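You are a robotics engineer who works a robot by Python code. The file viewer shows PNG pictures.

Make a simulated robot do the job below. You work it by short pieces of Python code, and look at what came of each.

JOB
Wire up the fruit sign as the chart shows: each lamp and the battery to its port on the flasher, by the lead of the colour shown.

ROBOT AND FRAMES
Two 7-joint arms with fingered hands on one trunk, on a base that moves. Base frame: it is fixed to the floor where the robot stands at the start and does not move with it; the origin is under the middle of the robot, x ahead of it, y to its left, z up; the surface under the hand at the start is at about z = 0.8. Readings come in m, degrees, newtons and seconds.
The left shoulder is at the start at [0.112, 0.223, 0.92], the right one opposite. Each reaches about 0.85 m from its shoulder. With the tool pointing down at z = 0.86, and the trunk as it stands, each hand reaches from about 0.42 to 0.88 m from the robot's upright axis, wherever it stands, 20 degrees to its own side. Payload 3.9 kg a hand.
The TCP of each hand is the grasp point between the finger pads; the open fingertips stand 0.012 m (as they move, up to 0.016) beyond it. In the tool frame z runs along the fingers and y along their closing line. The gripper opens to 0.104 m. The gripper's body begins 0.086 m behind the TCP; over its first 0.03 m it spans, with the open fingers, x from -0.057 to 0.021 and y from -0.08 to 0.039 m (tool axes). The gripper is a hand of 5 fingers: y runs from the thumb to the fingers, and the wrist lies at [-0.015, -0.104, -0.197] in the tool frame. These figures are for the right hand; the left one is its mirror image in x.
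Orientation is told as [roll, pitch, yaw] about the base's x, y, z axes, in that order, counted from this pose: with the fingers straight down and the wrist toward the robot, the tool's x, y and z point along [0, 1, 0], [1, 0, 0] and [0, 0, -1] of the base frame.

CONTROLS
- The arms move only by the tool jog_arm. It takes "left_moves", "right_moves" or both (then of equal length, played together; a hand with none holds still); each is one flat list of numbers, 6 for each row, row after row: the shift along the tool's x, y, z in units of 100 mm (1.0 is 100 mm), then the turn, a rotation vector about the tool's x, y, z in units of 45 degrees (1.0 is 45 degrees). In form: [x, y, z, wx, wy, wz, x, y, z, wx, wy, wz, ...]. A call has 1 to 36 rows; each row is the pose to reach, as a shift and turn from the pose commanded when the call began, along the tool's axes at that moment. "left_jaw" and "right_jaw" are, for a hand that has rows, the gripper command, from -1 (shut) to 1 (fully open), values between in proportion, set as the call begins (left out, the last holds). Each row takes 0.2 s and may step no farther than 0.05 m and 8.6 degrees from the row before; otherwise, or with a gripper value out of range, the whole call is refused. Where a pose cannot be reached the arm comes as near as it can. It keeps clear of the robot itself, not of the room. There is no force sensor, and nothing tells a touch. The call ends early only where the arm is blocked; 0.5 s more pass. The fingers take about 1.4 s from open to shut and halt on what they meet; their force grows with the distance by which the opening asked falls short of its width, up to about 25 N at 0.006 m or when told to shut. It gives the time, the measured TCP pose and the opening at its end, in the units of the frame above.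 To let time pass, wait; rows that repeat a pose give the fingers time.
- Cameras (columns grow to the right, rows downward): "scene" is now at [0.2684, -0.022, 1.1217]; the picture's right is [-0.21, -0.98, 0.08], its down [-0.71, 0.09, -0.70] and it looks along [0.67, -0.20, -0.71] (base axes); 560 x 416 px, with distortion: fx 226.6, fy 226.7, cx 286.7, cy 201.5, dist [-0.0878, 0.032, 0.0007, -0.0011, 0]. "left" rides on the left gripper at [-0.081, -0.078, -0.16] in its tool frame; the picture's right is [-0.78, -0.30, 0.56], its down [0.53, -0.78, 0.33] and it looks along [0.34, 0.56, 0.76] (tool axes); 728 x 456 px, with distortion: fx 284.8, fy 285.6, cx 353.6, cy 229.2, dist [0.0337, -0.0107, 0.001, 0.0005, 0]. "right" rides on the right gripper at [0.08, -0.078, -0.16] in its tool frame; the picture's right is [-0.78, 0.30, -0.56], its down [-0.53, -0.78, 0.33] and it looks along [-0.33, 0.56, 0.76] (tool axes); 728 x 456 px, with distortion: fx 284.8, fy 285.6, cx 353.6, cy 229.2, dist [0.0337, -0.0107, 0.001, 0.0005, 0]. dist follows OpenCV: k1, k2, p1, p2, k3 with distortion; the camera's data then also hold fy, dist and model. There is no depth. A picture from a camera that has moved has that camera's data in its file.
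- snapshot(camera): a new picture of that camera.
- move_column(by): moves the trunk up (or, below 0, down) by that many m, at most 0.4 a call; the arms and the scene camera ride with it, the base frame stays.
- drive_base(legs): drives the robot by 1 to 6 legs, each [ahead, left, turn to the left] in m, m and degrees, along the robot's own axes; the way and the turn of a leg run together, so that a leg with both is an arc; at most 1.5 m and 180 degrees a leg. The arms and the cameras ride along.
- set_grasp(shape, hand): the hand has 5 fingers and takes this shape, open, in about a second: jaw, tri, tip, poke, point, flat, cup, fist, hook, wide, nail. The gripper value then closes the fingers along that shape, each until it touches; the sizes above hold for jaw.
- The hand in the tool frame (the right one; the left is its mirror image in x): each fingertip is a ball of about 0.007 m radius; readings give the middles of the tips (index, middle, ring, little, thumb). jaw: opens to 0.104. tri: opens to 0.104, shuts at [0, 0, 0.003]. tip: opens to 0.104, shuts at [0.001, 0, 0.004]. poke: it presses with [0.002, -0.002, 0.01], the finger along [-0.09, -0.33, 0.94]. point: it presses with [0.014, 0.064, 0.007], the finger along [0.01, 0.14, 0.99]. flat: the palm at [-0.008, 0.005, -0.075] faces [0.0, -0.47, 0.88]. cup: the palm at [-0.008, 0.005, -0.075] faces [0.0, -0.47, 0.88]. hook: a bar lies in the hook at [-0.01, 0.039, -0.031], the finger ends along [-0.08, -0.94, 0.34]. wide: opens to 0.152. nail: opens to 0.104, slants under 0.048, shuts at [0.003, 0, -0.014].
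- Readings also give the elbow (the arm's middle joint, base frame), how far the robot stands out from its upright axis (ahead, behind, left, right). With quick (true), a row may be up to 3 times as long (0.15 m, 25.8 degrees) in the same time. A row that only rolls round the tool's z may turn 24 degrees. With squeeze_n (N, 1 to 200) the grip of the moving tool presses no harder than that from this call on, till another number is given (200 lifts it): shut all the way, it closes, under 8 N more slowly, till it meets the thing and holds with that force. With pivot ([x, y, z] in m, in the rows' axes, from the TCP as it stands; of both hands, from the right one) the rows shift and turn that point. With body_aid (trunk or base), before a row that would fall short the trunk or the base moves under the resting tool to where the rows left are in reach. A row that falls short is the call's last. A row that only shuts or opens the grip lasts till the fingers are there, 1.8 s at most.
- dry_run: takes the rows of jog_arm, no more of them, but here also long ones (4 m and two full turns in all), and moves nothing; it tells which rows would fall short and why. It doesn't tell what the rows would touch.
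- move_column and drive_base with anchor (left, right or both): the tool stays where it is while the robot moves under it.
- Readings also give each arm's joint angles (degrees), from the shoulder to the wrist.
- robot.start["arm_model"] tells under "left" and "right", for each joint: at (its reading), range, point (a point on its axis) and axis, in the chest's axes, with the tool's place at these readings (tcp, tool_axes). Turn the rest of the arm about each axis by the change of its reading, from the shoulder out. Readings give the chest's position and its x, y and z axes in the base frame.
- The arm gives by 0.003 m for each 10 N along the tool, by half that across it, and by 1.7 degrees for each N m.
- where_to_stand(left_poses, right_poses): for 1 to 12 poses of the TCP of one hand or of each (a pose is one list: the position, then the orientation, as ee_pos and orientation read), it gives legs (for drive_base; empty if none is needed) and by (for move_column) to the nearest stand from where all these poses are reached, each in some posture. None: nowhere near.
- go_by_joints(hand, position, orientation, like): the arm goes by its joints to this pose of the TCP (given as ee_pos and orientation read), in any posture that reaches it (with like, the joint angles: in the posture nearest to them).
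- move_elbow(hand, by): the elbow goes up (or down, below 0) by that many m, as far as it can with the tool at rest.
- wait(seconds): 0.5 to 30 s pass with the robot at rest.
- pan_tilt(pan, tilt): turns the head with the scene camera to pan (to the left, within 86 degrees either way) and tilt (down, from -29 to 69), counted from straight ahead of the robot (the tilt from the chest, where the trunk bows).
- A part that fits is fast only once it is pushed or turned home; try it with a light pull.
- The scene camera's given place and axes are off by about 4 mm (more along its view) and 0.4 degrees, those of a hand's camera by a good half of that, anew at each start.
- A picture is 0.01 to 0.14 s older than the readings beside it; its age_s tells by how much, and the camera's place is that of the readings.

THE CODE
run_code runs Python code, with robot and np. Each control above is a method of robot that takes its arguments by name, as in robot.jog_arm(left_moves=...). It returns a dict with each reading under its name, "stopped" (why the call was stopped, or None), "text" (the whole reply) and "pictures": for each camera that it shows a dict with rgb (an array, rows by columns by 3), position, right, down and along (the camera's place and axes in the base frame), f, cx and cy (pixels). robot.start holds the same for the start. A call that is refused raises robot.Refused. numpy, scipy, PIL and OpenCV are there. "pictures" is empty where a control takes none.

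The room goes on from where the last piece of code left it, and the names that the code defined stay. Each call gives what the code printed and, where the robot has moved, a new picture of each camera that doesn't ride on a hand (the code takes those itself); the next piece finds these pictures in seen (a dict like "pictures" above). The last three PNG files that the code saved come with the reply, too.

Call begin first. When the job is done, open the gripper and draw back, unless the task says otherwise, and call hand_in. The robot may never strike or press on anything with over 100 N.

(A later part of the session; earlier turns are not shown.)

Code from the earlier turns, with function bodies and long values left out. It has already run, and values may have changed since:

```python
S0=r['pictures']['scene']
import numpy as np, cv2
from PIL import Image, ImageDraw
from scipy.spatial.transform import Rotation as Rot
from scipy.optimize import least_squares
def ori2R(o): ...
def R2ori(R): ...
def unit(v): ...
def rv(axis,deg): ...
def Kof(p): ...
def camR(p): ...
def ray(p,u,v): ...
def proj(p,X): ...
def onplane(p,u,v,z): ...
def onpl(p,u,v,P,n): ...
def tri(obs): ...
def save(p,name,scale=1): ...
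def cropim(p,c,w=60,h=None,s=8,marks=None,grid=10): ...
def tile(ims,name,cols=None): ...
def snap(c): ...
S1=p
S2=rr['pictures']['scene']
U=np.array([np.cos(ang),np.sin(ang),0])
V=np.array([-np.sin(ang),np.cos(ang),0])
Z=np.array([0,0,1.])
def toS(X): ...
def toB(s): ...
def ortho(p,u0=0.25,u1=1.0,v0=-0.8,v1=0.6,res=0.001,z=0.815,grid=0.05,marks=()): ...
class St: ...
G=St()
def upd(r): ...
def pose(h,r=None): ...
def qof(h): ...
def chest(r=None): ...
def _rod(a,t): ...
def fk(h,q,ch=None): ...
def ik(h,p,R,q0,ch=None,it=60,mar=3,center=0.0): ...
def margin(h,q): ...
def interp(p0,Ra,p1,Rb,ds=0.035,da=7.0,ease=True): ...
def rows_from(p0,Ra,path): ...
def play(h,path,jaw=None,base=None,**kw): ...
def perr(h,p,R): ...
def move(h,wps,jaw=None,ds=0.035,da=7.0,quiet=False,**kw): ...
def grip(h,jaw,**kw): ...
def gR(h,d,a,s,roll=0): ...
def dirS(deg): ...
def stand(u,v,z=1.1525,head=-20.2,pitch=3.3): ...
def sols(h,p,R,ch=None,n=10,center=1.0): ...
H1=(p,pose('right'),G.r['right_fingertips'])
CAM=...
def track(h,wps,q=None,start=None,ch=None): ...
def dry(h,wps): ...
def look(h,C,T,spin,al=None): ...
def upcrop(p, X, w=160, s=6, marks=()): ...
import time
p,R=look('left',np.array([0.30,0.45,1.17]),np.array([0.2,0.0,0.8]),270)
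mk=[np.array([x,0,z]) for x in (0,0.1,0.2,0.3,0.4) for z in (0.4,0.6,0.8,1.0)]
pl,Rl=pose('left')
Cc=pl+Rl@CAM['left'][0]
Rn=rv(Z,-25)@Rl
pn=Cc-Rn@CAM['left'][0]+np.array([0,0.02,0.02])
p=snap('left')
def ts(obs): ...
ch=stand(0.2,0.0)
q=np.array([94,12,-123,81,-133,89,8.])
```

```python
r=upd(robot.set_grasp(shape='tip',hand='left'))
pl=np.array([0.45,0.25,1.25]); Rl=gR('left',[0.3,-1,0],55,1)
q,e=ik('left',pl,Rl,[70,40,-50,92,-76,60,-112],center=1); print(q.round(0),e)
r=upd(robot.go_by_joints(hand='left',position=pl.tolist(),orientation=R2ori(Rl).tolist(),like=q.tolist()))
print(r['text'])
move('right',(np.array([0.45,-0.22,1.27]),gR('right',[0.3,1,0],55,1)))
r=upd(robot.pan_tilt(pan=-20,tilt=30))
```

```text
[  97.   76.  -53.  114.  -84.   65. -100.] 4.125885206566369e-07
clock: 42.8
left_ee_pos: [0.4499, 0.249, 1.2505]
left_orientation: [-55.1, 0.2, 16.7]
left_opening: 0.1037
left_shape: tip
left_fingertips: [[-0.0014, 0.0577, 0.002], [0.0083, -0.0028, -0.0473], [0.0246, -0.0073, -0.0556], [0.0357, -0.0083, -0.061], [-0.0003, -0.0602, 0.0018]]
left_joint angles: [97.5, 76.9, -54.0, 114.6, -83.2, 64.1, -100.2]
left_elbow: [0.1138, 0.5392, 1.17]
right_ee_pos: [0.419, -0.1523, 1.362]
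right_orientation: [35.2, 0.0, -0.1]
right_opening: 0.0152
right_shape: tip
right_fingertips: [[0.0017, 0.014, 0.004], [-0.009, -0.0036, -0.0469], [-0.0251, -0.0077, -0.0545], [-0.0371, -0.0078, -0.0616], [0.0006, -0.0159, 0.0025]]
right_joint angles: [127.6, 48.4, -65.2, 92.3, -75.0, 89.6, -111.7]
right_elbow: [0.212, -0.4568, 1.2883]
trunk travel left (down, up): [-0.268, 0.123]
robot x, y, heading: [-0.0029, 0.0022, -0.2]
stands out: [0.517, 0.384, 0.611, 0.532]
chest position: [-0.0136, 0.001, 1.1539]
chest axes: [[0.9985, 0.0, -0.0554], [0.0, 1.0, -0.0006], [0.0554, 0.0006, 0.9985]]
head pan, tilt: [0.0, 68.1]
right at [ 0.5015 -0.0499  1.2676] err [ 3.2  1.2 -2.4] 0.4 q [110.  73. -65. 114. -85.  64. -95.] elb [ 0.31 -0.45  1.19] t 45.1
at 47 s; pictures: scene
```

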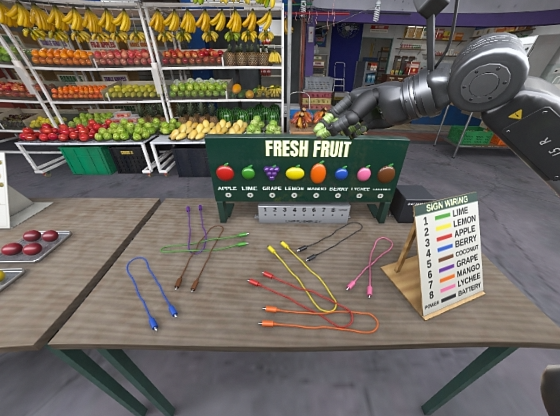

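```python
src=r'''
ZT=0.81
def _box(P,lo,hi):
    d=np.maximum(np.array(lo)-P,P-np.array(hi)); return np.linalg.norm(np.maximum(d,0),axis=1)+np.minimum(d.max(1),0)
EAS=None
def set_easel(FL,FR,TL,TR,BL,BR):
    global EAS
    FL,FR,TL,TR,BL,BR=map(np.array,(FL,FR,TL,TR,BL,BR)); pts=[]
    for a in np.linspace(0,1,14):
        for b in np.linspace(0,1,16):
            pts.append((FL*(1-a)+FR*a)*(1-b)+(TL*(1-a)+TR*a)*b)
            pts.append((BL*(1-a)+BR*a)*(1-b)+(TL*(1-a)+TR*a)*b)
    from scipy.spatial import cKDTree
    EAS=cKDTree(np.array(pts))
set_easel([0.42,-0.365,0.81],[0.505,-0.60,0.81],[0.552,-0.297,1.096],[0.641,-0.533,1.09],[0.59,-0.33,0.81],[0.665,-0.52,0.81])
def envd(P):
    P=toS(P)
    return {'table':_box(P,[0.36,-0.72,0.76],[1.1,2,ZT]),'sign':np.minimum(_box(P,[0.82,-0.395,0.8],[0.88,0.265,1.17]),_box(P,[0.80,-0.375,1.0],[0.88,0.25,1.09])),
      'batt':_box(P,[0.825,-0.58,0.8],[0.95,-0.45,0.93]),'easel':EAS.query(P)[0]-0.008}
def spheres(h,q,ch=None):
    p,R,P,A=fk(h,q,ch); sg=1 if h=='right' else -1; S=[];rad=[];nm=[]
    for t in (0.3,0.55,0.8,1.0): S.append(P[1]+(P[3]-P[1])*t); rad.append(0.062); nm.append('upper' if t<1 else 'elbow')
    for t in (0.2,0.4,0.6,0.8,1.0): S.append(P[3]+(P[5]-P[3])*t); rad.append(0.05 if t<1 else 0.047); nm.append('fore' if t<1 else 'wrist')
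    for c,r_,n in [((-0.015,-0.06,-0.135),0.04,'flange'),((-0.015,-0.025,-0.10),0.04,'palm'),((-0.02,0.01,-0.07),0.035,'palm'),((0.085,-0.085,-0.168),0.022,'cam'),((0.05,-0.075,-0.155),0.012,'cam')]:
        S.append(p+R@(np.array(c)*[sg,1,1])); rad.append(r_); nm.append(n)
    return np.array(S),np.array(rad),nm
def clear(h,q,ch=None):
    S,rad,nm=spheres(h,q,ch); best=(9,'')
    for k,d in envd(S).items():
        d=d-rad
        if k in('table','sign','batt'): d=np.where(np.array([n=='palm' for n in nm]),d+0.03,d)
        i=d.argmin()
        if d[i]<best[0]: best=(round(float(d[i]),3),nm[i]+'-'+k)
    return best
def armgap(ql,qr,ch=None):
    a,ra,_=spheres('left',ql,ch); b,rb,_=spheres('right',qr,ch)
    a=np.vstack([a,fk('left',ql,ch)[0]]); ra=np.r_[ra,0.035]; b=np.vstack([b,fk('right',qr,ch)[0]]); rb=np.r_[rb,0.035]
    return round(float((np.linalg.norm(a[:,None]-b[None],axis=2)-ra[:,None]-rb[None]).min()),3)
def basepose():
    x,y,hd=G.r['robot x, y, heading']; s=toS([x,y,0]); return s[0],s[1],hd+20.2
def leg(frm,to):
    a=np.radians(frm[2]); du,dv=to[0]-frm[0],to[1]-frm[1]
    return [float(du*np.cos(a)+dv*np.sin(a)),float(-du*np.sin(a)+dv*np.cos(a))]
def drive(u,v,hd,turn_first=True,**kw):
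    b=basepose(); legs=[]; dt=float(hd-b[2])
    if abs(dt)<1: legs=[leg(b,(u,v))+[0]]
    elif turn_first: legs=[[0,0,dt],leg((b[0],b[1],hd),(u,v))+[0]]
    else: legs=[leg(b,(u,v))+[0],[0,0,dt]]
    legs=[l for l in legs if np.hypot(l[0],l[1])>0.005 or abs(l[2])>0.5]
    if not legs: return
    r=upd(robot.drive_base(legs=legs,**kw)); print('base',np.round(basepose(),3),'t',r['clock']); return r
def status():
    print('base',np.round(basepose(),3),'chest z',G.r['chest position'][2],'gap',armgap(qof('left'),qof('right')))
    for h in ('left','right'): print(' ',h,toS(pose(h)[0]),qof(h).round(0),clear(h,qof(h)),'open',G.r[h+'_opening'])
'''
open('h5.py','w').write(src); exec(src)
status()
ch=stand(0.15,0.05); print([clear(h,qof(h),ch) for h in ('left','right')])
drive(0.15,0.05,0)
r=upd(robot.pan_tilt(pan=0,tilt=35))
status()
```

```text
base [-0.003  0.001 20.   ] chest z 1.1548 gap 0.399
  left [0.3363 0.3892 1.2504] [  97.   77.  -54.  114.  -83.   64. -100.] (0.463, 'palm-table') open 0.1037
  right [ 0.5014 -0.0499  1.2675] [110.  73. -65. 114. -85.  64. -95.] (0.217, 'fore-easel') open 0.0152
[(0.267, 'palm-sign'), (0.164, 'palm-easel')]
base [0.156 0.049 0.3  ] t 49.6
base [0.155 0.049 0.3  ] chest z 1.1534 gap 0.4
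  left [0.6054 0.3008 1.2493] [  97.   77.  -54.  114.  -83.   64. -100.] (0.267, 'palm-sign') open 0.1037
  right [ 0.61   -0.1678  1.2682] [110.  73. -65. 114. -85.  64. -95.] (0.167, 'palm-easel') open 0.0152
at 51 s; pictures: scene
```

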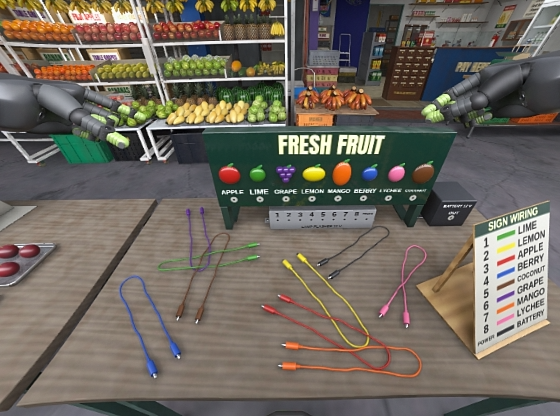

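```python
src=r'''
def other(h): return 'left' if h=='right' else 'right'
def check(h,wps,q=None,start=None,ch=None,qo=None):
    if isinstance(wps,tuple): wps=[wps]
    Q,w,mm=track(h,wps,q,start,ch)
    cl=min(clear(h,q_,ch) for q_ in Q)
    qo=qof(other(h)) if qo is None else qo
    gp=min(armgap(q_,qo,ch) if h=='left' else armgap(qo,q_,ch) for q_ in Q[::2]+[Q[-1]])
    return dict(q=Q[-1],err=round(w,4),mar=round(mm),cl=cl,gap=gp)
def go(h,wps,mincl=0.025,mingap=0.04,**kw):
    if isinstance(wps,tuple): wps=[wps]
    p0,Ra=pose(h); W=[]
    for p,R in wps:
        p0=p0 if p is None else np.array(p,float); Ra=Ra if R is None else R; W.append((p0,Ra))
    c=check(h,W)
    if c['err']>0.004 or c['cl'][0]<mincl or c['gap']<mingap: raise Exception('unsafe %s'%c)
    return move(h,W,**kw)
def settle(h,p,R,tol=0.0004,tola=0.25,n=3,quiet=True):
    for k in range(n):
        pp,RR=pose(h)
        if np.linalg.norm(pp-p)<tol and np.degrees(Rot.from_matrix(RR@R.T).magnitude())<tola: break
        move(h,(p,R),quiet=True)
    if not quiet: print('settled',*perr(h,p,R))
def shot(h):
    p=snap(h); p['tcp']=pose(h); p['hand']=h; return p
'''
open('h6.py','w').write(src); exec(src)
def calposes(h,n,vr,tv,seed):
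    rs=np.random.RandomState(seed); out=[]; q=qof(h); st=pose(h); sg=1 if h=='right' else -1; tries=0
    while len(out)<n and tries<1500:
        tries+=1
        C=toB([rs.uniform(0.52,0.68),rs.uniform(*vr),rs.uniform(0.93,1.15)]); T=toB([0.82,rs.uniform(*tv),0.9])
        if np.linalg.norm(C-T)>0.38: continue
        p,R=look(h,C,T,rs.uniform(0,360),al=[sg*rs.uniform(0.05,0.35),rs.uniform(0.1,0.5),0.9])
        s=toS(p)
        if s[0]>0.73 or s[2]<0.92: continue
        if np.degrees(Rot.from_matrix(R@st[1].T).magnitude())>100: continue
        if any(np.degrees(Rot.from_matrix(R@o[1].T).magnitude())<22 for o in out): continue
        c=check(h,(p,R),q,st)
        if c['err']>0.002 or c['mar']<8 or c['cl'][0]<0.06 or c['gap']<0.08: continue
        out.append((p,R)); q=c['q']; st=(p,R); print(toS(C).round(2),s.round(2),c)
    return out
t0=time.time(); CPL=calposes('left',10,(-0.1,0.35),(-0.1,0.15),1); print(time.time()-t0)
```

```text
[0.58 0.02 1.13] [ 0.61 -0.04  0.95] {'q': array([  78.7952,    1.5457,  -80.3107,  100.6638, -129.44  ,  105.7283,   33.7496]), 'err': np.float64(0.0001), 'mar': 9, 'cl': (0.157, 'palm-table'), 'gap': 0.147}
[0.6  0.3  1.01] [0.68 0.12 0.97] {'q': array([  50.8287,   47.1833,  -58.5603,  118.9824, -136.654 ,   44.2568,   38.4711]), 'err': np.float64(0.0001), 'mar': 16, 'cl': (0.128, 'elbow-table'), 'gap': 0.181}
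[0.65 0.04 1.13] [0.64 0.07 0.93] {'q': array([  89.861 ,   13.7208,  -89.5045,   99.7494, -115.7142,  106.2414,   -7.4991]), 'err': np.float64(0.0), 'mar': 9, 'cl': (0.135, 'cam-sign'), 'gap': 0.168}
[0.68 0.17 1.11] [0.67 0.04 0.97] {'q': array([  76.2722,   25.022 ,  -67.8397,  100.6721, -109.5496,   82.714 ,   17.5426]), 'err': np.float64(0.0), 'mar': 12, 'cl': (0.105, 'cam-sign'), 'gap': 0.173}
[0.68 0.21 0.97] [0.71 0.02 1.02] {'q': array([ 48.6719,  26.8149, -43.6191,  97.7312, -88.2356,  41.9652,  14.8656]), 'err': np.float64(0.0), 'mar': 38, 'cl': (0.08, 'elbow-table'), 'gap': 0.253}
[0.56 0.02 1.07] [ 0.68 -0.11  0.98] {'q': array([  70.1961,   -5.2872,  -74.3237,   90.4169, -154.9044,   86.9238,   70.3655]), 'err': np.float64(0.0002), 'mar': 9, 'cl': (0.101, 'elbow-table'), 'gap': 0.133}
[0.68 0.15 1.05] [ 0.7  -0.05  1.01] {'q': array([ 63.186 ,   8.4734, -41.3826,  81.6287, -99.4433,  77.1363,  44.3529]), 'err': np.float64(0.0001), 'mar': 17, 'cl': (0.096, 'flange-sign'), 'gap': 0.129}
[0.56 0.07 1.14] [ 0.65 -0.04  1.  ] {'q': array([  78.5602,    0.1851,  -67.477 ,   93.2171, -127.3749,  100.9059,   76.8408]), 'err': np.float64(0.0001), 'mar': 14, 'cl': (0.119, 'flange-sign'), 'gap': 0.1}
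[0.63 0.12 1.04] [ 0.61 -0.03  0.93] {'q': array([  69.9039,   28.9546,  -80.8577,  112.1285, -126.3823,   54.3667,    9.0225]), 'err': np.float64(0.0001), 'mar': 18, 'cl': (0.11, 'palm-table'), 'gap': 0.127}
[0.55 0.17 1.09] [0.68 0.03 1.06] {'q': array([  66.8928,   19.7583,  -53.593 ,  113.7279, -136.3149,   79.0794,   87.6259]), 'err': np.float64(0.0), 'mar': 27, 'cl': (0.123, 'palm-table'), 'gap': 0.197}
0.4900698661804199
at 51 s; pictures: none, as the robot has not moved
```

```python
CAL=[]
go('right',(pose('right')[0]+toB([-0.05,-0.05,0.04]),None))
for p,R in CPL:
    go('left',(p,R)); upd(robot.wait(seconds=0.5)); CAL.append(shot('left'))
tile([Image.fromarray(p['rgb']) for p in CAL[:6]],'c.png',cols=2)
save(CAL[8],'l.png',2)
```

```text
right at [ 0.5582 -0.2172  1.3074] err [-1.7  0.6 -0.8] 0.0 q [ 114.   79.  -59.  112.  -75.   73. -101.] elb [ 0.25 -0.49  1.19] t 52.6
left at [ 0.6105 -0.042   0.9446] err [-0.1  1.6 -1.4] 0.2 q [  86.    4.  -87.  102. -123.   99.   39.] elb [0.51 0.27 1.12] t 57.1
left at [0.6829 0.1233 0.969 ] err [ 0.2 -1.2  2.1] 0.5 q [  60.   51.  -70.  120. -140.   39.   47.] elb [0.37 0.52 1.04] t 60.9
left at [0.6364 0.0684 0.9321] err [ 0.3  1.9 -0.8] 0.4 q [  96.   14.  -97.  101. -110.   99.   -4.] elb [0.5  0.34 1.17] t 65.1
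left at [0.6716 0.0376 0.971 ] err [-1.8 -0.3  0.8] 0.3 q [  86.   28.  -79.  102. -103.   74.   21.] elb [0.48 0.41 1.11] t 68.1
left at [0.7105 0.0169 1.0241] err [-0.3 -2.6 -0.6] 0.3 q [ 56.  33. -55.  98. -79.  33.  13.] elb [0.41 0.44 0.99] t 72.2
left at [ 0.6817 -0.1084  0.9781] err [1.9 2.2 0.4] 0.2 q [  78.   -2.  -83.   92. -148.   83.   79.] elb [0.5  0.24 1.07] t 75.6
left at [ 0.7026 -0.0446  1.0152] err [-2.   1.   0.3] 0.1 q [ 69.  15. -53.  83. -90.  68.  46.] elb [0.48 0.34 1.04] t 78.7
left at [ 0.6543 -0.0418  1.0014] err [ 2.  -1.2  0.8] 0.2 q [  87.    4.  -77.   94. -118.   92.   82.] elb [0.51 0.28 1.13] t 81.6
left at [ 0.612  -0.0305  0.9256] err [-1.5  1.  -0.3] 0.3 q [  80.   30.  -92.  113. -126.   47.   17.] elb [0.47 0.42 1.09] t 85.0
left at [0.6851 0.0278 1.0597] err [ 1.  -1.4  0.6] 0.3 q [  76.   25.  -63.  114. -132.   72.   95.] elb [0.47 0.4  1.07] t 88.6
at 89 s; pictures: scene, c.png, l.png
```

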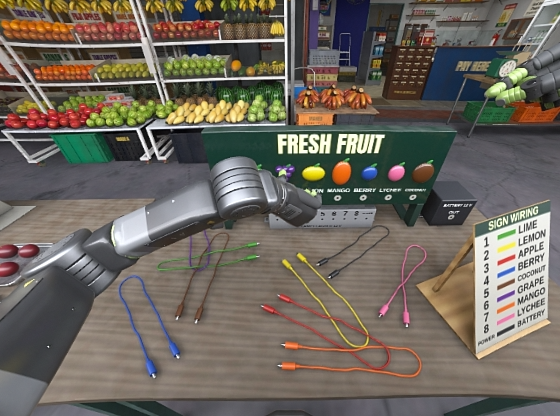

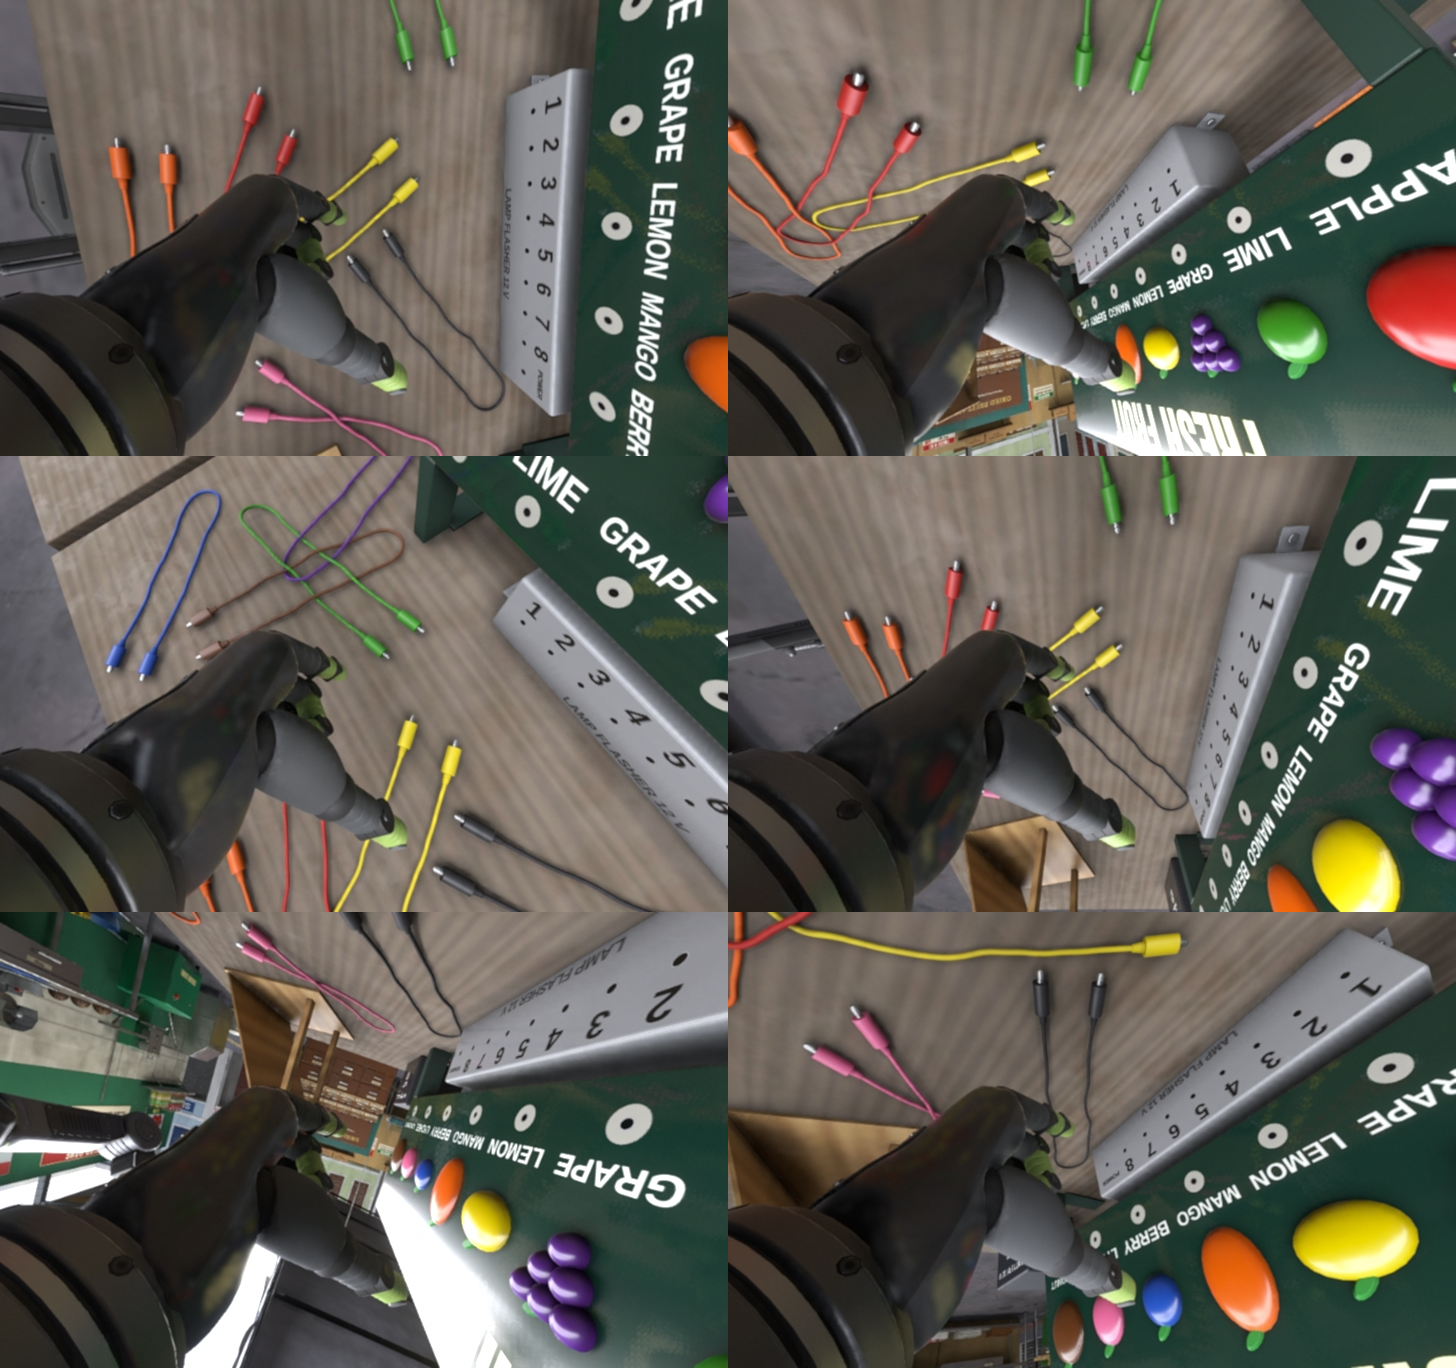

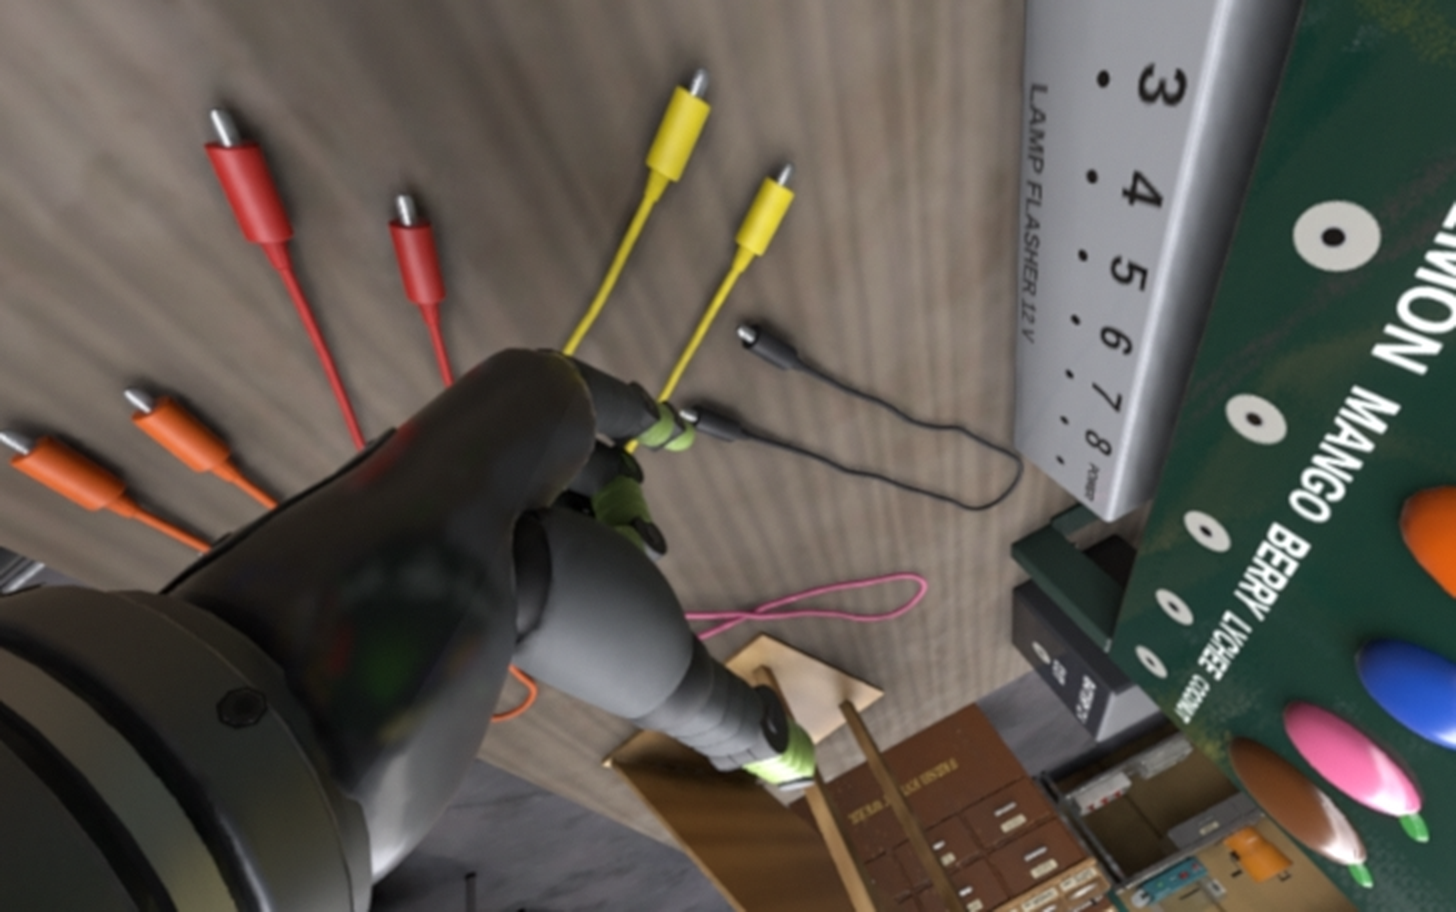

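```python
go('left',(toB([0.55,0.36,1.2]),gR('left',dirS(-60),45,1)))
go('right',(toB([0.6,-0.08,1.2]),gR('right',dirS(70),45,1)))
CPR=calposes('right',10,(-0.3,0.15),(-0.3,0.05),2)
```

```text
left at [0.5495 0.3615 1.2   ] err [-0.5  1.5  0. ] 0.5 q [ 99.  91. -55. 128. -89.  72. -93.] elb [0.19 0.6  1.16] t 95.0
right at [ 0.6027 -0.0793  1.2009] err [2.7 0.7 0.9] 0.1 q [ 109.   60.  -70.  126. -103.   74.  -73.] elb [ 0.36 -0.45  1.21] t 97.7
[ 0.57 -0.2   1.12] [ 0.59 -0.11  0.95] {'q': array([  81.5132,   60.0489,  -82.7   ,  132.3437, -119.3004,   76.5862,    8.142 ]), 'err': np.float64(0.0), 'mar': 9, 'cl': (0.071, 'fore-easel'), 'gap': 0.379}
[ 0.57 -0.18  1.12] [ 0.57 -0.07  0.96] {'q': array([  78.9636,   64.4947,  -82.6872,  133.9092, -115.5424,   59.186 ,  -14.0195]), 'err': np.float64(0.0), 'mar': 10, 'cl': (0.072, 'fore-easel'), 'gap': 0.423}
[ 0.56 -0.12  1.15] [ 0.6  -0.17  0.96] {'q': array([  91.1849,   54.6858,  -93.6818,  134.7094, -136.1829,  100.5823,  -24.3641]), 'err': np.float64(0.0), 'mar': 9, 'cl': (0.06, 'palm-easel'), 'gap': 0.419}
[ 0.6  -0.01  1.14] [ 0.72 -0.15  1.08] {'q': array([ 116.2863,   34.2415, -106.8163,  106.8871, -131.2123,   89.7286, -122.7067]), 'err': np.float64(0.0), 'mar': 12, 'cl': (0.062, 'palm-easel'), 'gap': 0.31}
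[ 0.57 -0.07  1.13] [ 0.65 -0.14  0.97] {'q': array([  92.4464,   52.1486,  -97.5321,  128.1706, -148.0128,   86.8344,  -48.0515]), 'err': np.float64(0.0), 'mar': 16, 'cl': (0.06, 'fore-easel'), 'gap': 0.311}
at 98 s; pictures: scene
```

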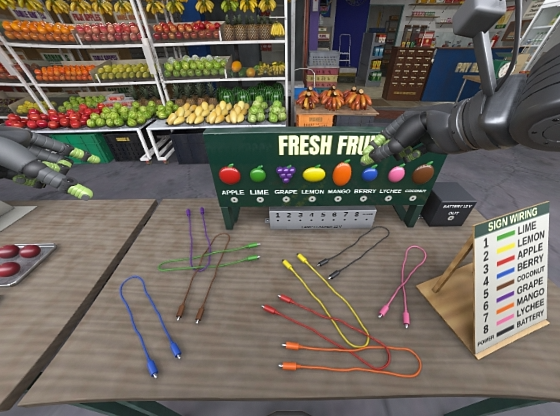

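```python
drive(0.14,0.18,-15,turn_first=False); status()
CPR=calposes('right',10,(-0.25,0.2),(-0.25,0.1),3)
```

```text
base [  0.139   0.177 -14.7  ] t 99.8
base [  0.139   0.177 -14.7  ] chest z 1.1545 gap 0.374
  left [0.6019 0.3796 1.199 ] [ 98.  91. -55. 128. -89.  71. -93.] (0.292, 'palm-sign') open 0.1037
  right [ 0.5376 -0.0612  1.2019] [ 109.   60.  -70.  126. -103.   74.  -73.] (0.191, 'palm-easel') open 0.0152
[ 0.57 -0.04  1.12] [ 0.72 -0.14  1.04] {'q': array([  94.7458,   46.1703,  -91.9883,  102.0805, -152.6767,   49.1052, -119.1478]), 'err': np.float64(0.0), 'mar': 11, 'cl': (0.103, 'fore-easel'), 'gap': 0.361}
[ 0.68 -0.03  1.09] [ 0.69 -0.14  0.93] {'q': array([  80.6745,   30.2211,  -81.6155,   90.9065, -146.2246,   91.8008,  -71.2207]), 'err': np.float64(0.0), 'mar': 9, 'cl': (0.104, 'cam-sign'), 'gap': 0.34}
[ 0.54 -0.12  1.1 ] [0.59 0.   0.95] {'q': array([  51.0834,   41.1808,  -50.5783,  121.7856, -126.8542,   75.2888,  -11.0399]), 'err': np.float64(0.0), 'mar': 22, 'cl': (0.11, 'fore-easel'), 'gap': 0.368}
[ 0.6  -0.18  1.07] [ 0.64 -0.06  0.92] {'q': array([  50.6589,   46.3217,  -51.4592,  100.263 , -107.6931,   50.191 ,  -64.8429]), 'err': np.float64(0.0002), 'mar': 28, 'cl': (0.071, 'fore-easel'), 'gap': 0.402}
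[ 0.57 -0.12  0.94] [0.67 0.04 0.96] {'q': array([  33.2458,   27.5032,  -39.3887,  105.5534, -119.2399,   35.4983,    8.3234]), 'err': np.float64(0.0001), 'mar': 38, 'cl': (0.074, 'fore-easel'), 'gap': 0.35}
[ 0.58 -0.11  1.14] [0.68 0.05 1.09] {'q': array([  68.1   ,   15.2982,  -35.4803,   93.7947, -109.2593,   88.6797,   53.5296]), 'err': np.float64(0.0002), 'mar': 26, 'cl': (0.087, 'elbow-table'), 'gap': 0.274}
[ 0.58 -0.12  1.08] [ 0.68 -0.02  0.95] {'q': array([  62.9842,   25.6485,  -57.5857,  101.2718, -135.2871,   86.0279,   31.3864]), 'err': np.float64(0.0), 'mar': 26, 'cl': (0.119, 'elbow-easel'), 'gap': 0.293}
[0.56 0.06 1.14] [0.7  0.17 1.06] {'q': array([  70.0717,   -2.8623,  -53.9307,   92.7523, -145.7544,   89.9455,   63.6279]), 'err': np.float64(0.0), 'mar': 18, 'cl': (0.122, 'elbow-easel'), 'gap': 0.158}
[ 0.54 -0.09  1.1 ] [ 0.73 -0.04  1.12] {'q': array([  54.5849,    8.0294,  -16.4032,  100.94  , -138.1081,   75.6578,   91.2167]), 'err': np.float64(0.0), 'mar': 19, 'cl': (0.094, 'elbow-table'), 'gap': 0.183}
[ 0.56 -0.19  0.99] [ 0.63 -0.01  1.02] {'q': array([ 37.1795,  23.9096, -15.3071, 101.8847, -89.4476,  76.0773,  12.3035]), 'err': np.float64(0.0), 'mar': 33, 'cl': (0.069, 'wrist-easel'), 'gap': 0.334}
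at 100 s; pictures: scene
```

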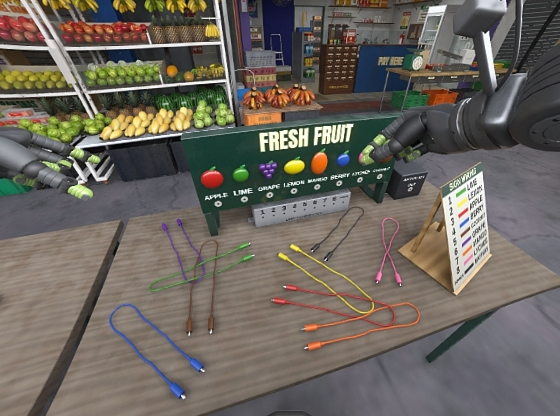

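```python
for p,R in CPR:
    try: go('right',(p,R),mincl=0.05)
    except Exception as e: print(e); continue
    upd(robot.wait(seconds=0.5)); CAL.append(shot('right'))
tile([Image.fromarray(p['rgb']) for p in CAL[10:16]],'c.png',cols=2)
```

```text
right at [ 0.7164 -0.142   1.0438] err [0.  1.7 0.4] 0.7 q [  96.   46.  -93.  103. -152.   50. -119.] elb [ 0.28 -0.32  1.16] t 102.8
right at [ 0.6881 -0.1365  0.9243] err [-0.4  0.6 -2.9] 0.3 q [  81.   31.  -82.   92. -146.   92.  -70.] elb [ 0.35 -0.26  1.09] t 106.4
right at [0.5846 0.004  0.9511] err [-1.8 -0.1 -0.4] 0.5 q [  52.   43.  -52.  123. -127.   74.  -10.] elb [ 0.25 -0.29  1.  ] t 110.9
right at [ 0.6452 -0.0573  0.9256] err [ 3.  -0.   0.7] 0.3 q [  52.   47.  -53.  101. -108.   50.  -64.] elb [ 0.23 -0.31  1.01] t 113.5
right at [0.668  0.0396 0.9629] err [-0.5 -0.8  0.3] 0.3 q [  33.   28.  -40.  106. -119.   35.    9.] elb [ 0.23 -0.22  0.9 ] t 117.1
right at [0.6817 0.0455 1.088 ] err [-1.3 -1.2  0.2] 0.4 q [  68.   16.  -36.   95. -108.   88.   55.] elb [ 0.37 -0.2   1.03] t 120.5
right at [ 0.6858 -0.0211  0.9468] err [1.8 1.6 0. ] 0.3 q [  65.   26.  -60.  102. -134.   86.   33.] elb [ 0.34 -0.23  1.01] t 123.2
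right at [0.7051 0.1649 1.0622] err [ 0.6 -0.3 -1. ] 0.3 q [  80.    3.  -66.   93. -136.   82.   74.] elb [ 0.42 -0.12  1.09] t 126.0
right at [ 0.7236 -0.0428  1.1184] err [-1.6 -2.7  0.7] 0.1 q [  63.   26.  -36.  102. -128.   61.  107.] elb [ 0.33 -0.24  1.02] t 129.2
right at [ 0.6261 -0.0077  1.0227] err [-0.9  1.2  0.9] 0.5 q [ 44.  39. -34. 103. -76.  58.  10.] elb [ 0.24 -0.28  0.97] t 132.5
at 133 s; pictures: scene, c.png
```

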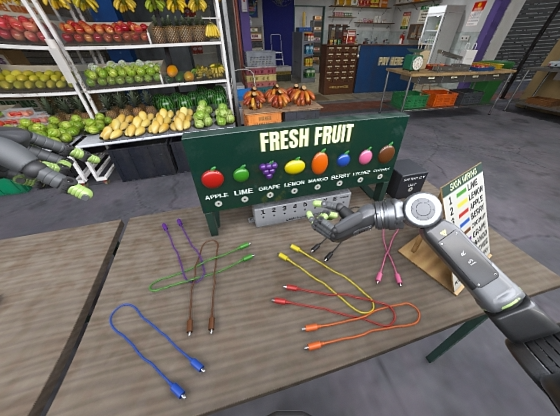

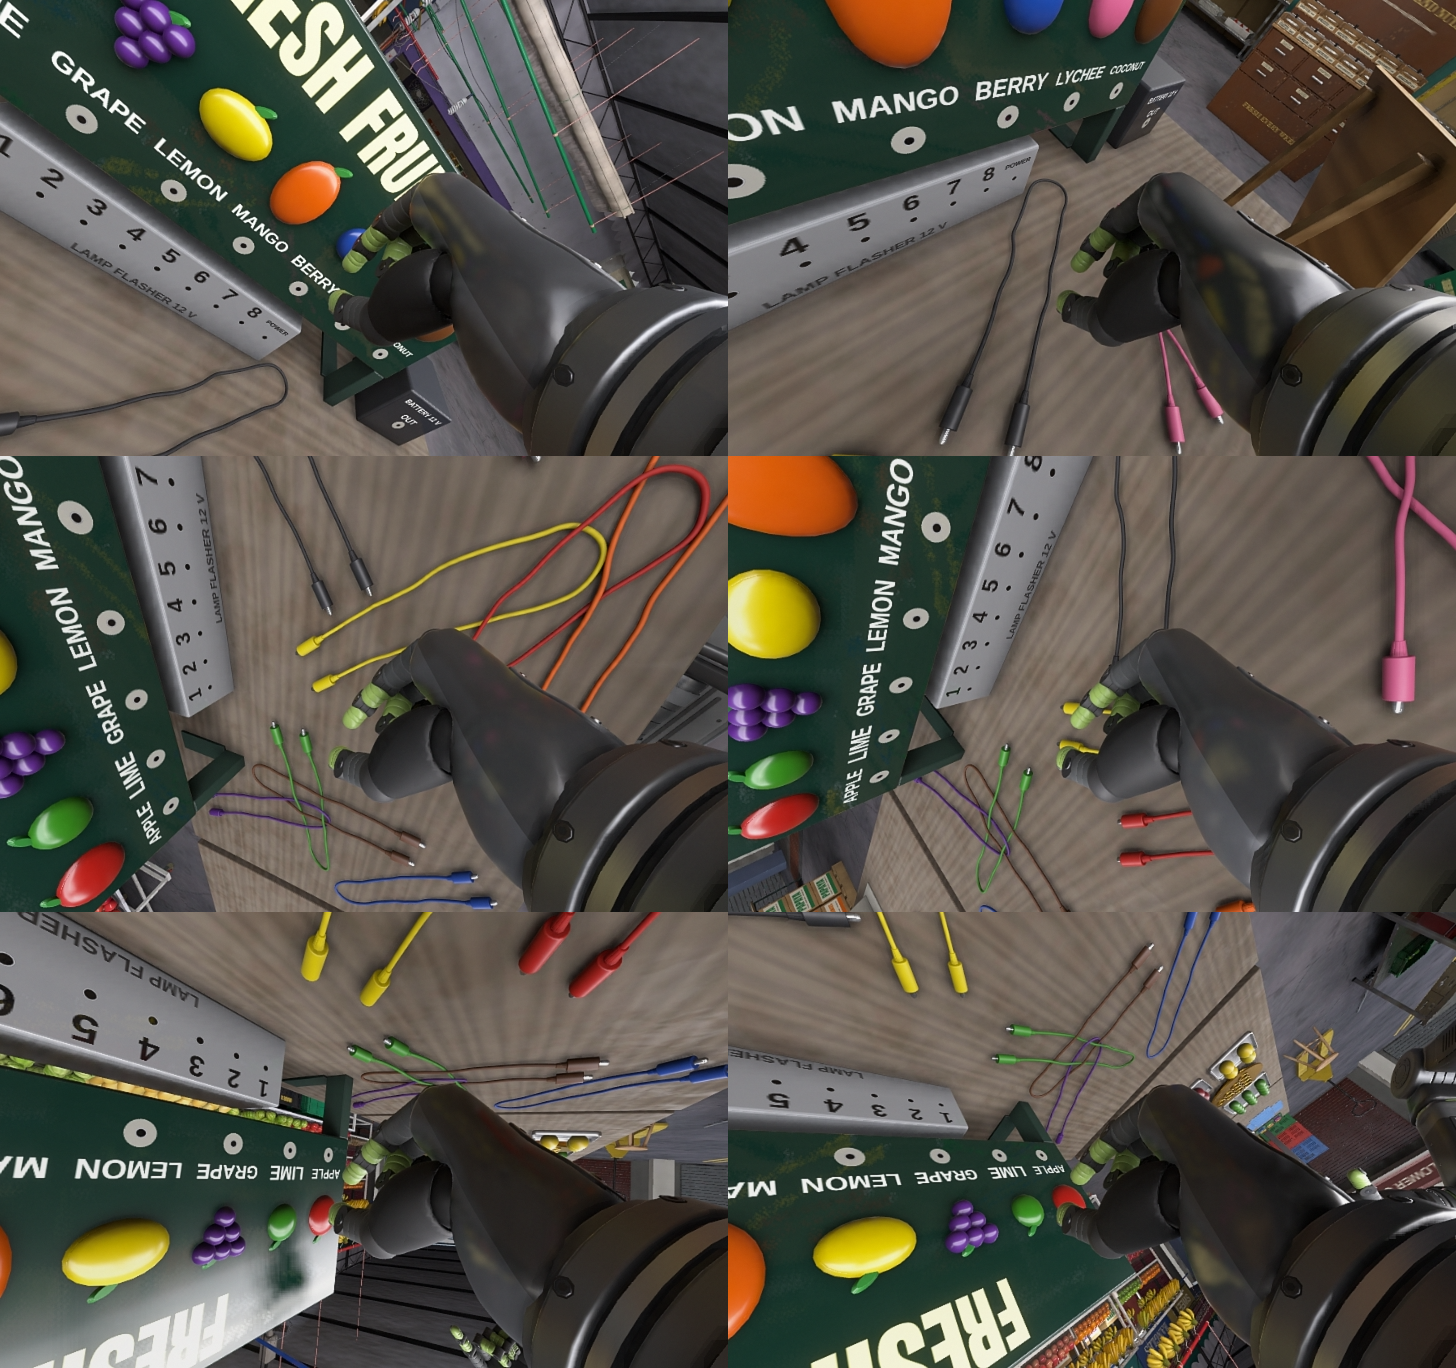

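```python
import pickle; pickle.dump(CAL,open('cal.pkl','wb'))
src=r'''
HE={'left':np.zeros(6),'right':np.zeros(6),'scene':np.zeros(6)}
def fix(p,he=None):
    he=HE[p['hand']] if he is None else he
    raw=p.get('raw',p); R=camR(raw); q=dict(p); q['raw']=raw
    Rn=R@Rot.from_rotvec(he[3:]).as_matrix()
    q['position']=np.array(raw['position'])+R@he[:3]; q['right'],q['down'],q['along']=Rn.T
    return q
def patch(p,X,e1,e2,half,res):
    g=np.arange(-half,half+res/2,res); a,b=np.meshgrid(g,g)
    P=X+a.ravel()[:,None]*e1+b.ravel()[:,None]*e2; m=proj(p,P).astype(np.float32); n=len(g)
    ok=(m[:,0].min()>1)and(m[:,0].max()<p['rgb'].shape[1]-2)and(m[:,1].min()>1)and(m[:,1].max()<p['rgb'].shape[0]-2)
    return cv2.remap(p['rgb'].astype(np.float32),m[:,0].reshape(n,n),m[:,1].reshape(n,n),cv2.INTER_CUBIC),g,ok
def findhole(p,X,search=0.008):
    c=(X-p['position']); dist=np.linalg.norm(c); cc=c@camR(p)
    if cc[2]<0.05 or np.hypot(cc[0],cc[1])>1.6*cc[2]: return None
    cosi=abs(c@U)/dist; mmpx=dist/p['f']
    if mmpx/cosi>0.0032: return None
    res=0.00025; im,g,ok=patch(p,X,-V,-Z,search+0.0065,res)
    if not ok: return None
    gr=im.mean(2); k=np.arange(-0.0065,0.0066,res); a,b=np.meshgrid(k,k); rr=np.hypot(a,b)
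    T=cv2.GaussianBlur((rr>0.0028).astype(np.float32),(0,0),max(1,0.7*mmpx/res))
    M=cv2.matchTemplate(gr,T,cv2.TM_CCOEFF_NORMED); j,i=np.unravel_index(M.argmax(),M.shape)
    if M[j,i]<0.75 or min(i,j)==0 or i==M.shape[1]-1 or j==M.shape[0]-1: return None
    di=(M[j,i-1]-M[j,i+1])/(2*(M[j,i-1]-2*M[j,i]+M[j,i+1])); dj=(M[j-1,i]-M[j+1,i])/(2*(M[j-1,i]-2*M[j,i]+M[j+1,i]))
    Y=X-V*(i+di-(M.shape[1]-1)/2)*res-Z*(j+dj-(M.shape[0]-1)/2)*res
    return proj(p,Y),float(M[j,i]),Y
'''
open('h7.py','w').write(src); exec(src)
names=['apple','lime','grape','lemon','mango','berry','lychee','coconut']
HOLE={}
for i,n in enumerate(names): HOLE[n]=toB([0.818,0.219-0.08*i,0.947])
for i in range(9): HOLE['p%d'%(i+1)]=toB([0.82,0.086-0.037*i,0.858])
HOLE['batt']=toB([0.824,-0.512,0.863])
def detect(search):
    obs=[]
    for k,p in enumerate(CAL):
        pf=fix(p)
        for n,X in HOLE.items():
            f=findhole(pf,X,search)
            if f: obs.append((k,n,f[0]))
    return obs
def bundle(obs,pernoise=True):
    ns=[n for n in HOLE if sum(o[1]==n for o in obs)>=2]; obs=[o for o in obs if o[1] in ns]
    N=len(CAL); byk={k:[o for o in obs if o[0]==k] for k in range(N)}
    x0=np.r_[HE['left'],HE['right'],np.concatenate([HOLE[n] for n in ns]),np.zeros(6*N)]
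    def f(x):
        he={'left':x[:6],'right':x[6:12]}; H={n:x[12+3*i:15+3*i] for i,n in enumerate(ns)}; pv=x[12+3*len(ns):].reshape(N,6); r=[]
        for k,p in enumerate(CAL):
            if not byk[k]: continue
            pf=fix(p,he[p['hand']]+pv[k]); r.append((np.atleast_2d(proj(pf,[H[o[1]] for o in byk[k]]))-[o[2] for o in byk[k]]).ravel()/0.2)
        r.append((pv/np.r_[[0.0003]*3,[0.001]*3]).ravel()); r.append(x[:12]/np.r_[[0.003]*3,[0.005]*3,[0.003]*3,[0.005]*3])
        return np.concatenate(r)
    s=least_squares(f,x0,loss='soft_l1',f_scale=2,x_scale=0.001,max_nfev=25); x=s.x
    HE['left']=x[:6]; HE['right']=x[6:12]
    for i,n in enumerate(ns): HOLE[n]=x[12+3*i:15+3*i]
    r=s.fun[:2*len(obs)]*0.2; pv=x[12+3*len(ns):].reshape(N,6)
    print('n',len(obs),'rms px',np.sqrt((r**2).mean()),'med',np.median(abs(r)),'pv std',pv.std(0)*1000)
    return s,ns
obs=detect(0.009); s,ns=bundle(obs)
obs=detect(0.005); s,ns=bundle(obs)
print({k:np.r_[v[:3]*1000,np.degrees(v[3:])].round(2) for k,v in HE.items()})
for n in HOLE: print(n,toS(HOLE[n]),sum(o[1]==n for o in obs))
```

```text
n 118 rms px 0.055097113933070076 med 0.03342936564038723 pv std [0.2481 0.1944 0.1905 0.6483 0.8161 0.523 ]
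n 193 rms px 0.06344093248793702 med 0.040944984170238286 pv std [0.3124 0.2453 0.2807 0.7599 0.9869 0.6083]
{'left': array([-0.79,  0.9 , -0.19, -0.24,  0.01,  0.14]), 'right': array([-0.69,  1.23, -1.37, -0.07,  0.01,  0.18]), 'scene': array([0., 0., 0., 0., 0., 0.])}
apple [0.818 0.219 0.947] 0
lime [0.8258 0.1431 0.9352] 12
grape [0.8267 0.061  0.935 ] 17
lemon [ 0.8276 -0.0211  0.9349] 18
mango [ 0.8286 -0.1032  0.9347] 14
berry [ 0.8298 -0.1854  0.9344] 8
lychee [ 0.818 -0.261  0.947] 0
coconut [ 0.818 -0.341  0.947] 0
p1 [0.8264 0.0902 0.8449] 15
p2 [0.8268 0.0521 0.8448] 17
p3 [0.8272 0.0141 0.8447] 18
p4 [ 0.8276 -0.0239  0.8447] 20
p5 [ 0.8281 -0.062   0.8446] 17
p6 [ 0.8286 -0.1001  0.8445] 14
p7 [ 0.8292 -0.1381  0.8442] 10
p8 [ 0.8299 -0.1764  0.8439] 7
p9 [ 0.8305 -0.2146  0.8436] 6
batt [ 0.824 -0.512  0.863] 0
at 133 s; pictures: none, as the robot has not moved
```

```python
dv=(HOLE['berry']-HOLE['lime'])/4
HOLE['apple']=HOLE['lime']-dv; HOLE['lychee']=HOLE['berry']+dv; HOLE['coconut']=HOLE['berry']+2*dv
X,e=tri([(fix(CAL[10]),398,425),(fix(CAL[11]),1147-728,124)]); print(toS(X),e)
HOLE['batt']=X
obs=detect(0.004); s,ns=bundle(obs)
print({k:np.r_[v[:3]*1000,np.degrees(v[3:])].round(2) for k,v in HE.items()})
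for n in HOLE: print(n,toS(HOLE[n]),sum(o[1]==n for o in obs))
p=CAL[8]; pt,Rt=p['tcp']; print((p['position']-pt)@Rt, Rt.T@camR(p))
p=CAL[7]; pt,Rt=p['tcp']; print((p['position']-pt)@Rt, Rt.T@camR(p))
p=CAL[12]; pt,Rt=p['tcp']; print((p['position']-pt)@Rt, Rt.T@camR(p))
p=CAL[13]; pt,Rt=p['tcp']; print((p['position']-pt)@Rt, Rt.T@camR(p))
tile([cropim(CAL[13],(670,225),90,s=8),cropim(CAL[8],(120,90),90,s=8),cropim(CAL[8],(340,62),90,s=8),cropim(CAL[14],(560,40),90,s=8)],'c.png',cols=2)
```

```text
[ 0.8258 -0.5086  0.8513] [[0.2, -0.1], [-0.1, 0.2]]
n 203 rms px 0.0630480548249197 med 0.0418472217497623 pv std [0.3126 0.2488 0.2816 0.7752 1.0068 0.6071]
{'left': array([-0.77,  0.85, -0.2 , -0.25,  0.01,  0.15]), 'right': array([-0.71,  1.29, -1.33, -0.06,  0.01,  0.19]), 'scene': array([0., 0., 0., 0., 0., 0.])}
apple [0.8248 0.2252 0.9354] 7
lime [0.8258 0.1431 0.9352] 12
grape [0.8267 0.061  0.935 ] 17
lemon [ 0.8276 -0.0211  0.9349] 18
mango [ 0.8285 -0.1031  0.9348] 14
berry [ 0.8297 -0.1854  0.9344] 8
lychee [ 0.8309 -0.2675  0.9341] 3
coconut [ 0.8318 -0.3497  0.934 ] 1
p1 [0.8263 0.0902 0.8449] 15
p2 [0.8268 0.0521 0.8448] 17
p3 [0.8272 0.0141 0.8448] 18
p4 [ 0.8276 -0.0239  0.8447] 20
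p5 [ 0.828  -0.062   0.8447] 17
p6 [ 0.8286 -0.1     0.8446] 14
p7 [ 0.8292 -0.1381  0.8443] 10
p8 [ 0.8298 -0.1763  0.844 ] 7
p9 [ 0.8305 -0.2146  0.8437] 6
batt [ 0.8258 -0.5086  0.8513] 0
[-0.0815 -0.0783 -0.1593] [[-0.7763  0.5335  0.3357]
 [-0.2944 -0.7778  0.5553]
 [ 0.5574  0.3323  0.7609]]
[-0.0815 -0.0773 -0.1599] [[-0.7767  0.5347  0.3329]
 [-0.2954 -0.776   0.5573]
 [ 0.5563  0.3345  0.7607]]
[ 0.0805 -0.0789 -0.1602] [[-0.7755 -0.5355 -0.3343]
 [ 0.2967 -0.7766  0.5558]
 [-0.5572  0.3319  0.7612]]
[ 0.0786 -0.0795 -0.1604] [[-0.7749 -0.5349 -0.3368]
 [ 0.2951 -0.7774  0.5555]
 [-0.559   0.3311  0.7602]]
at 133 s; pictures: c.png
```

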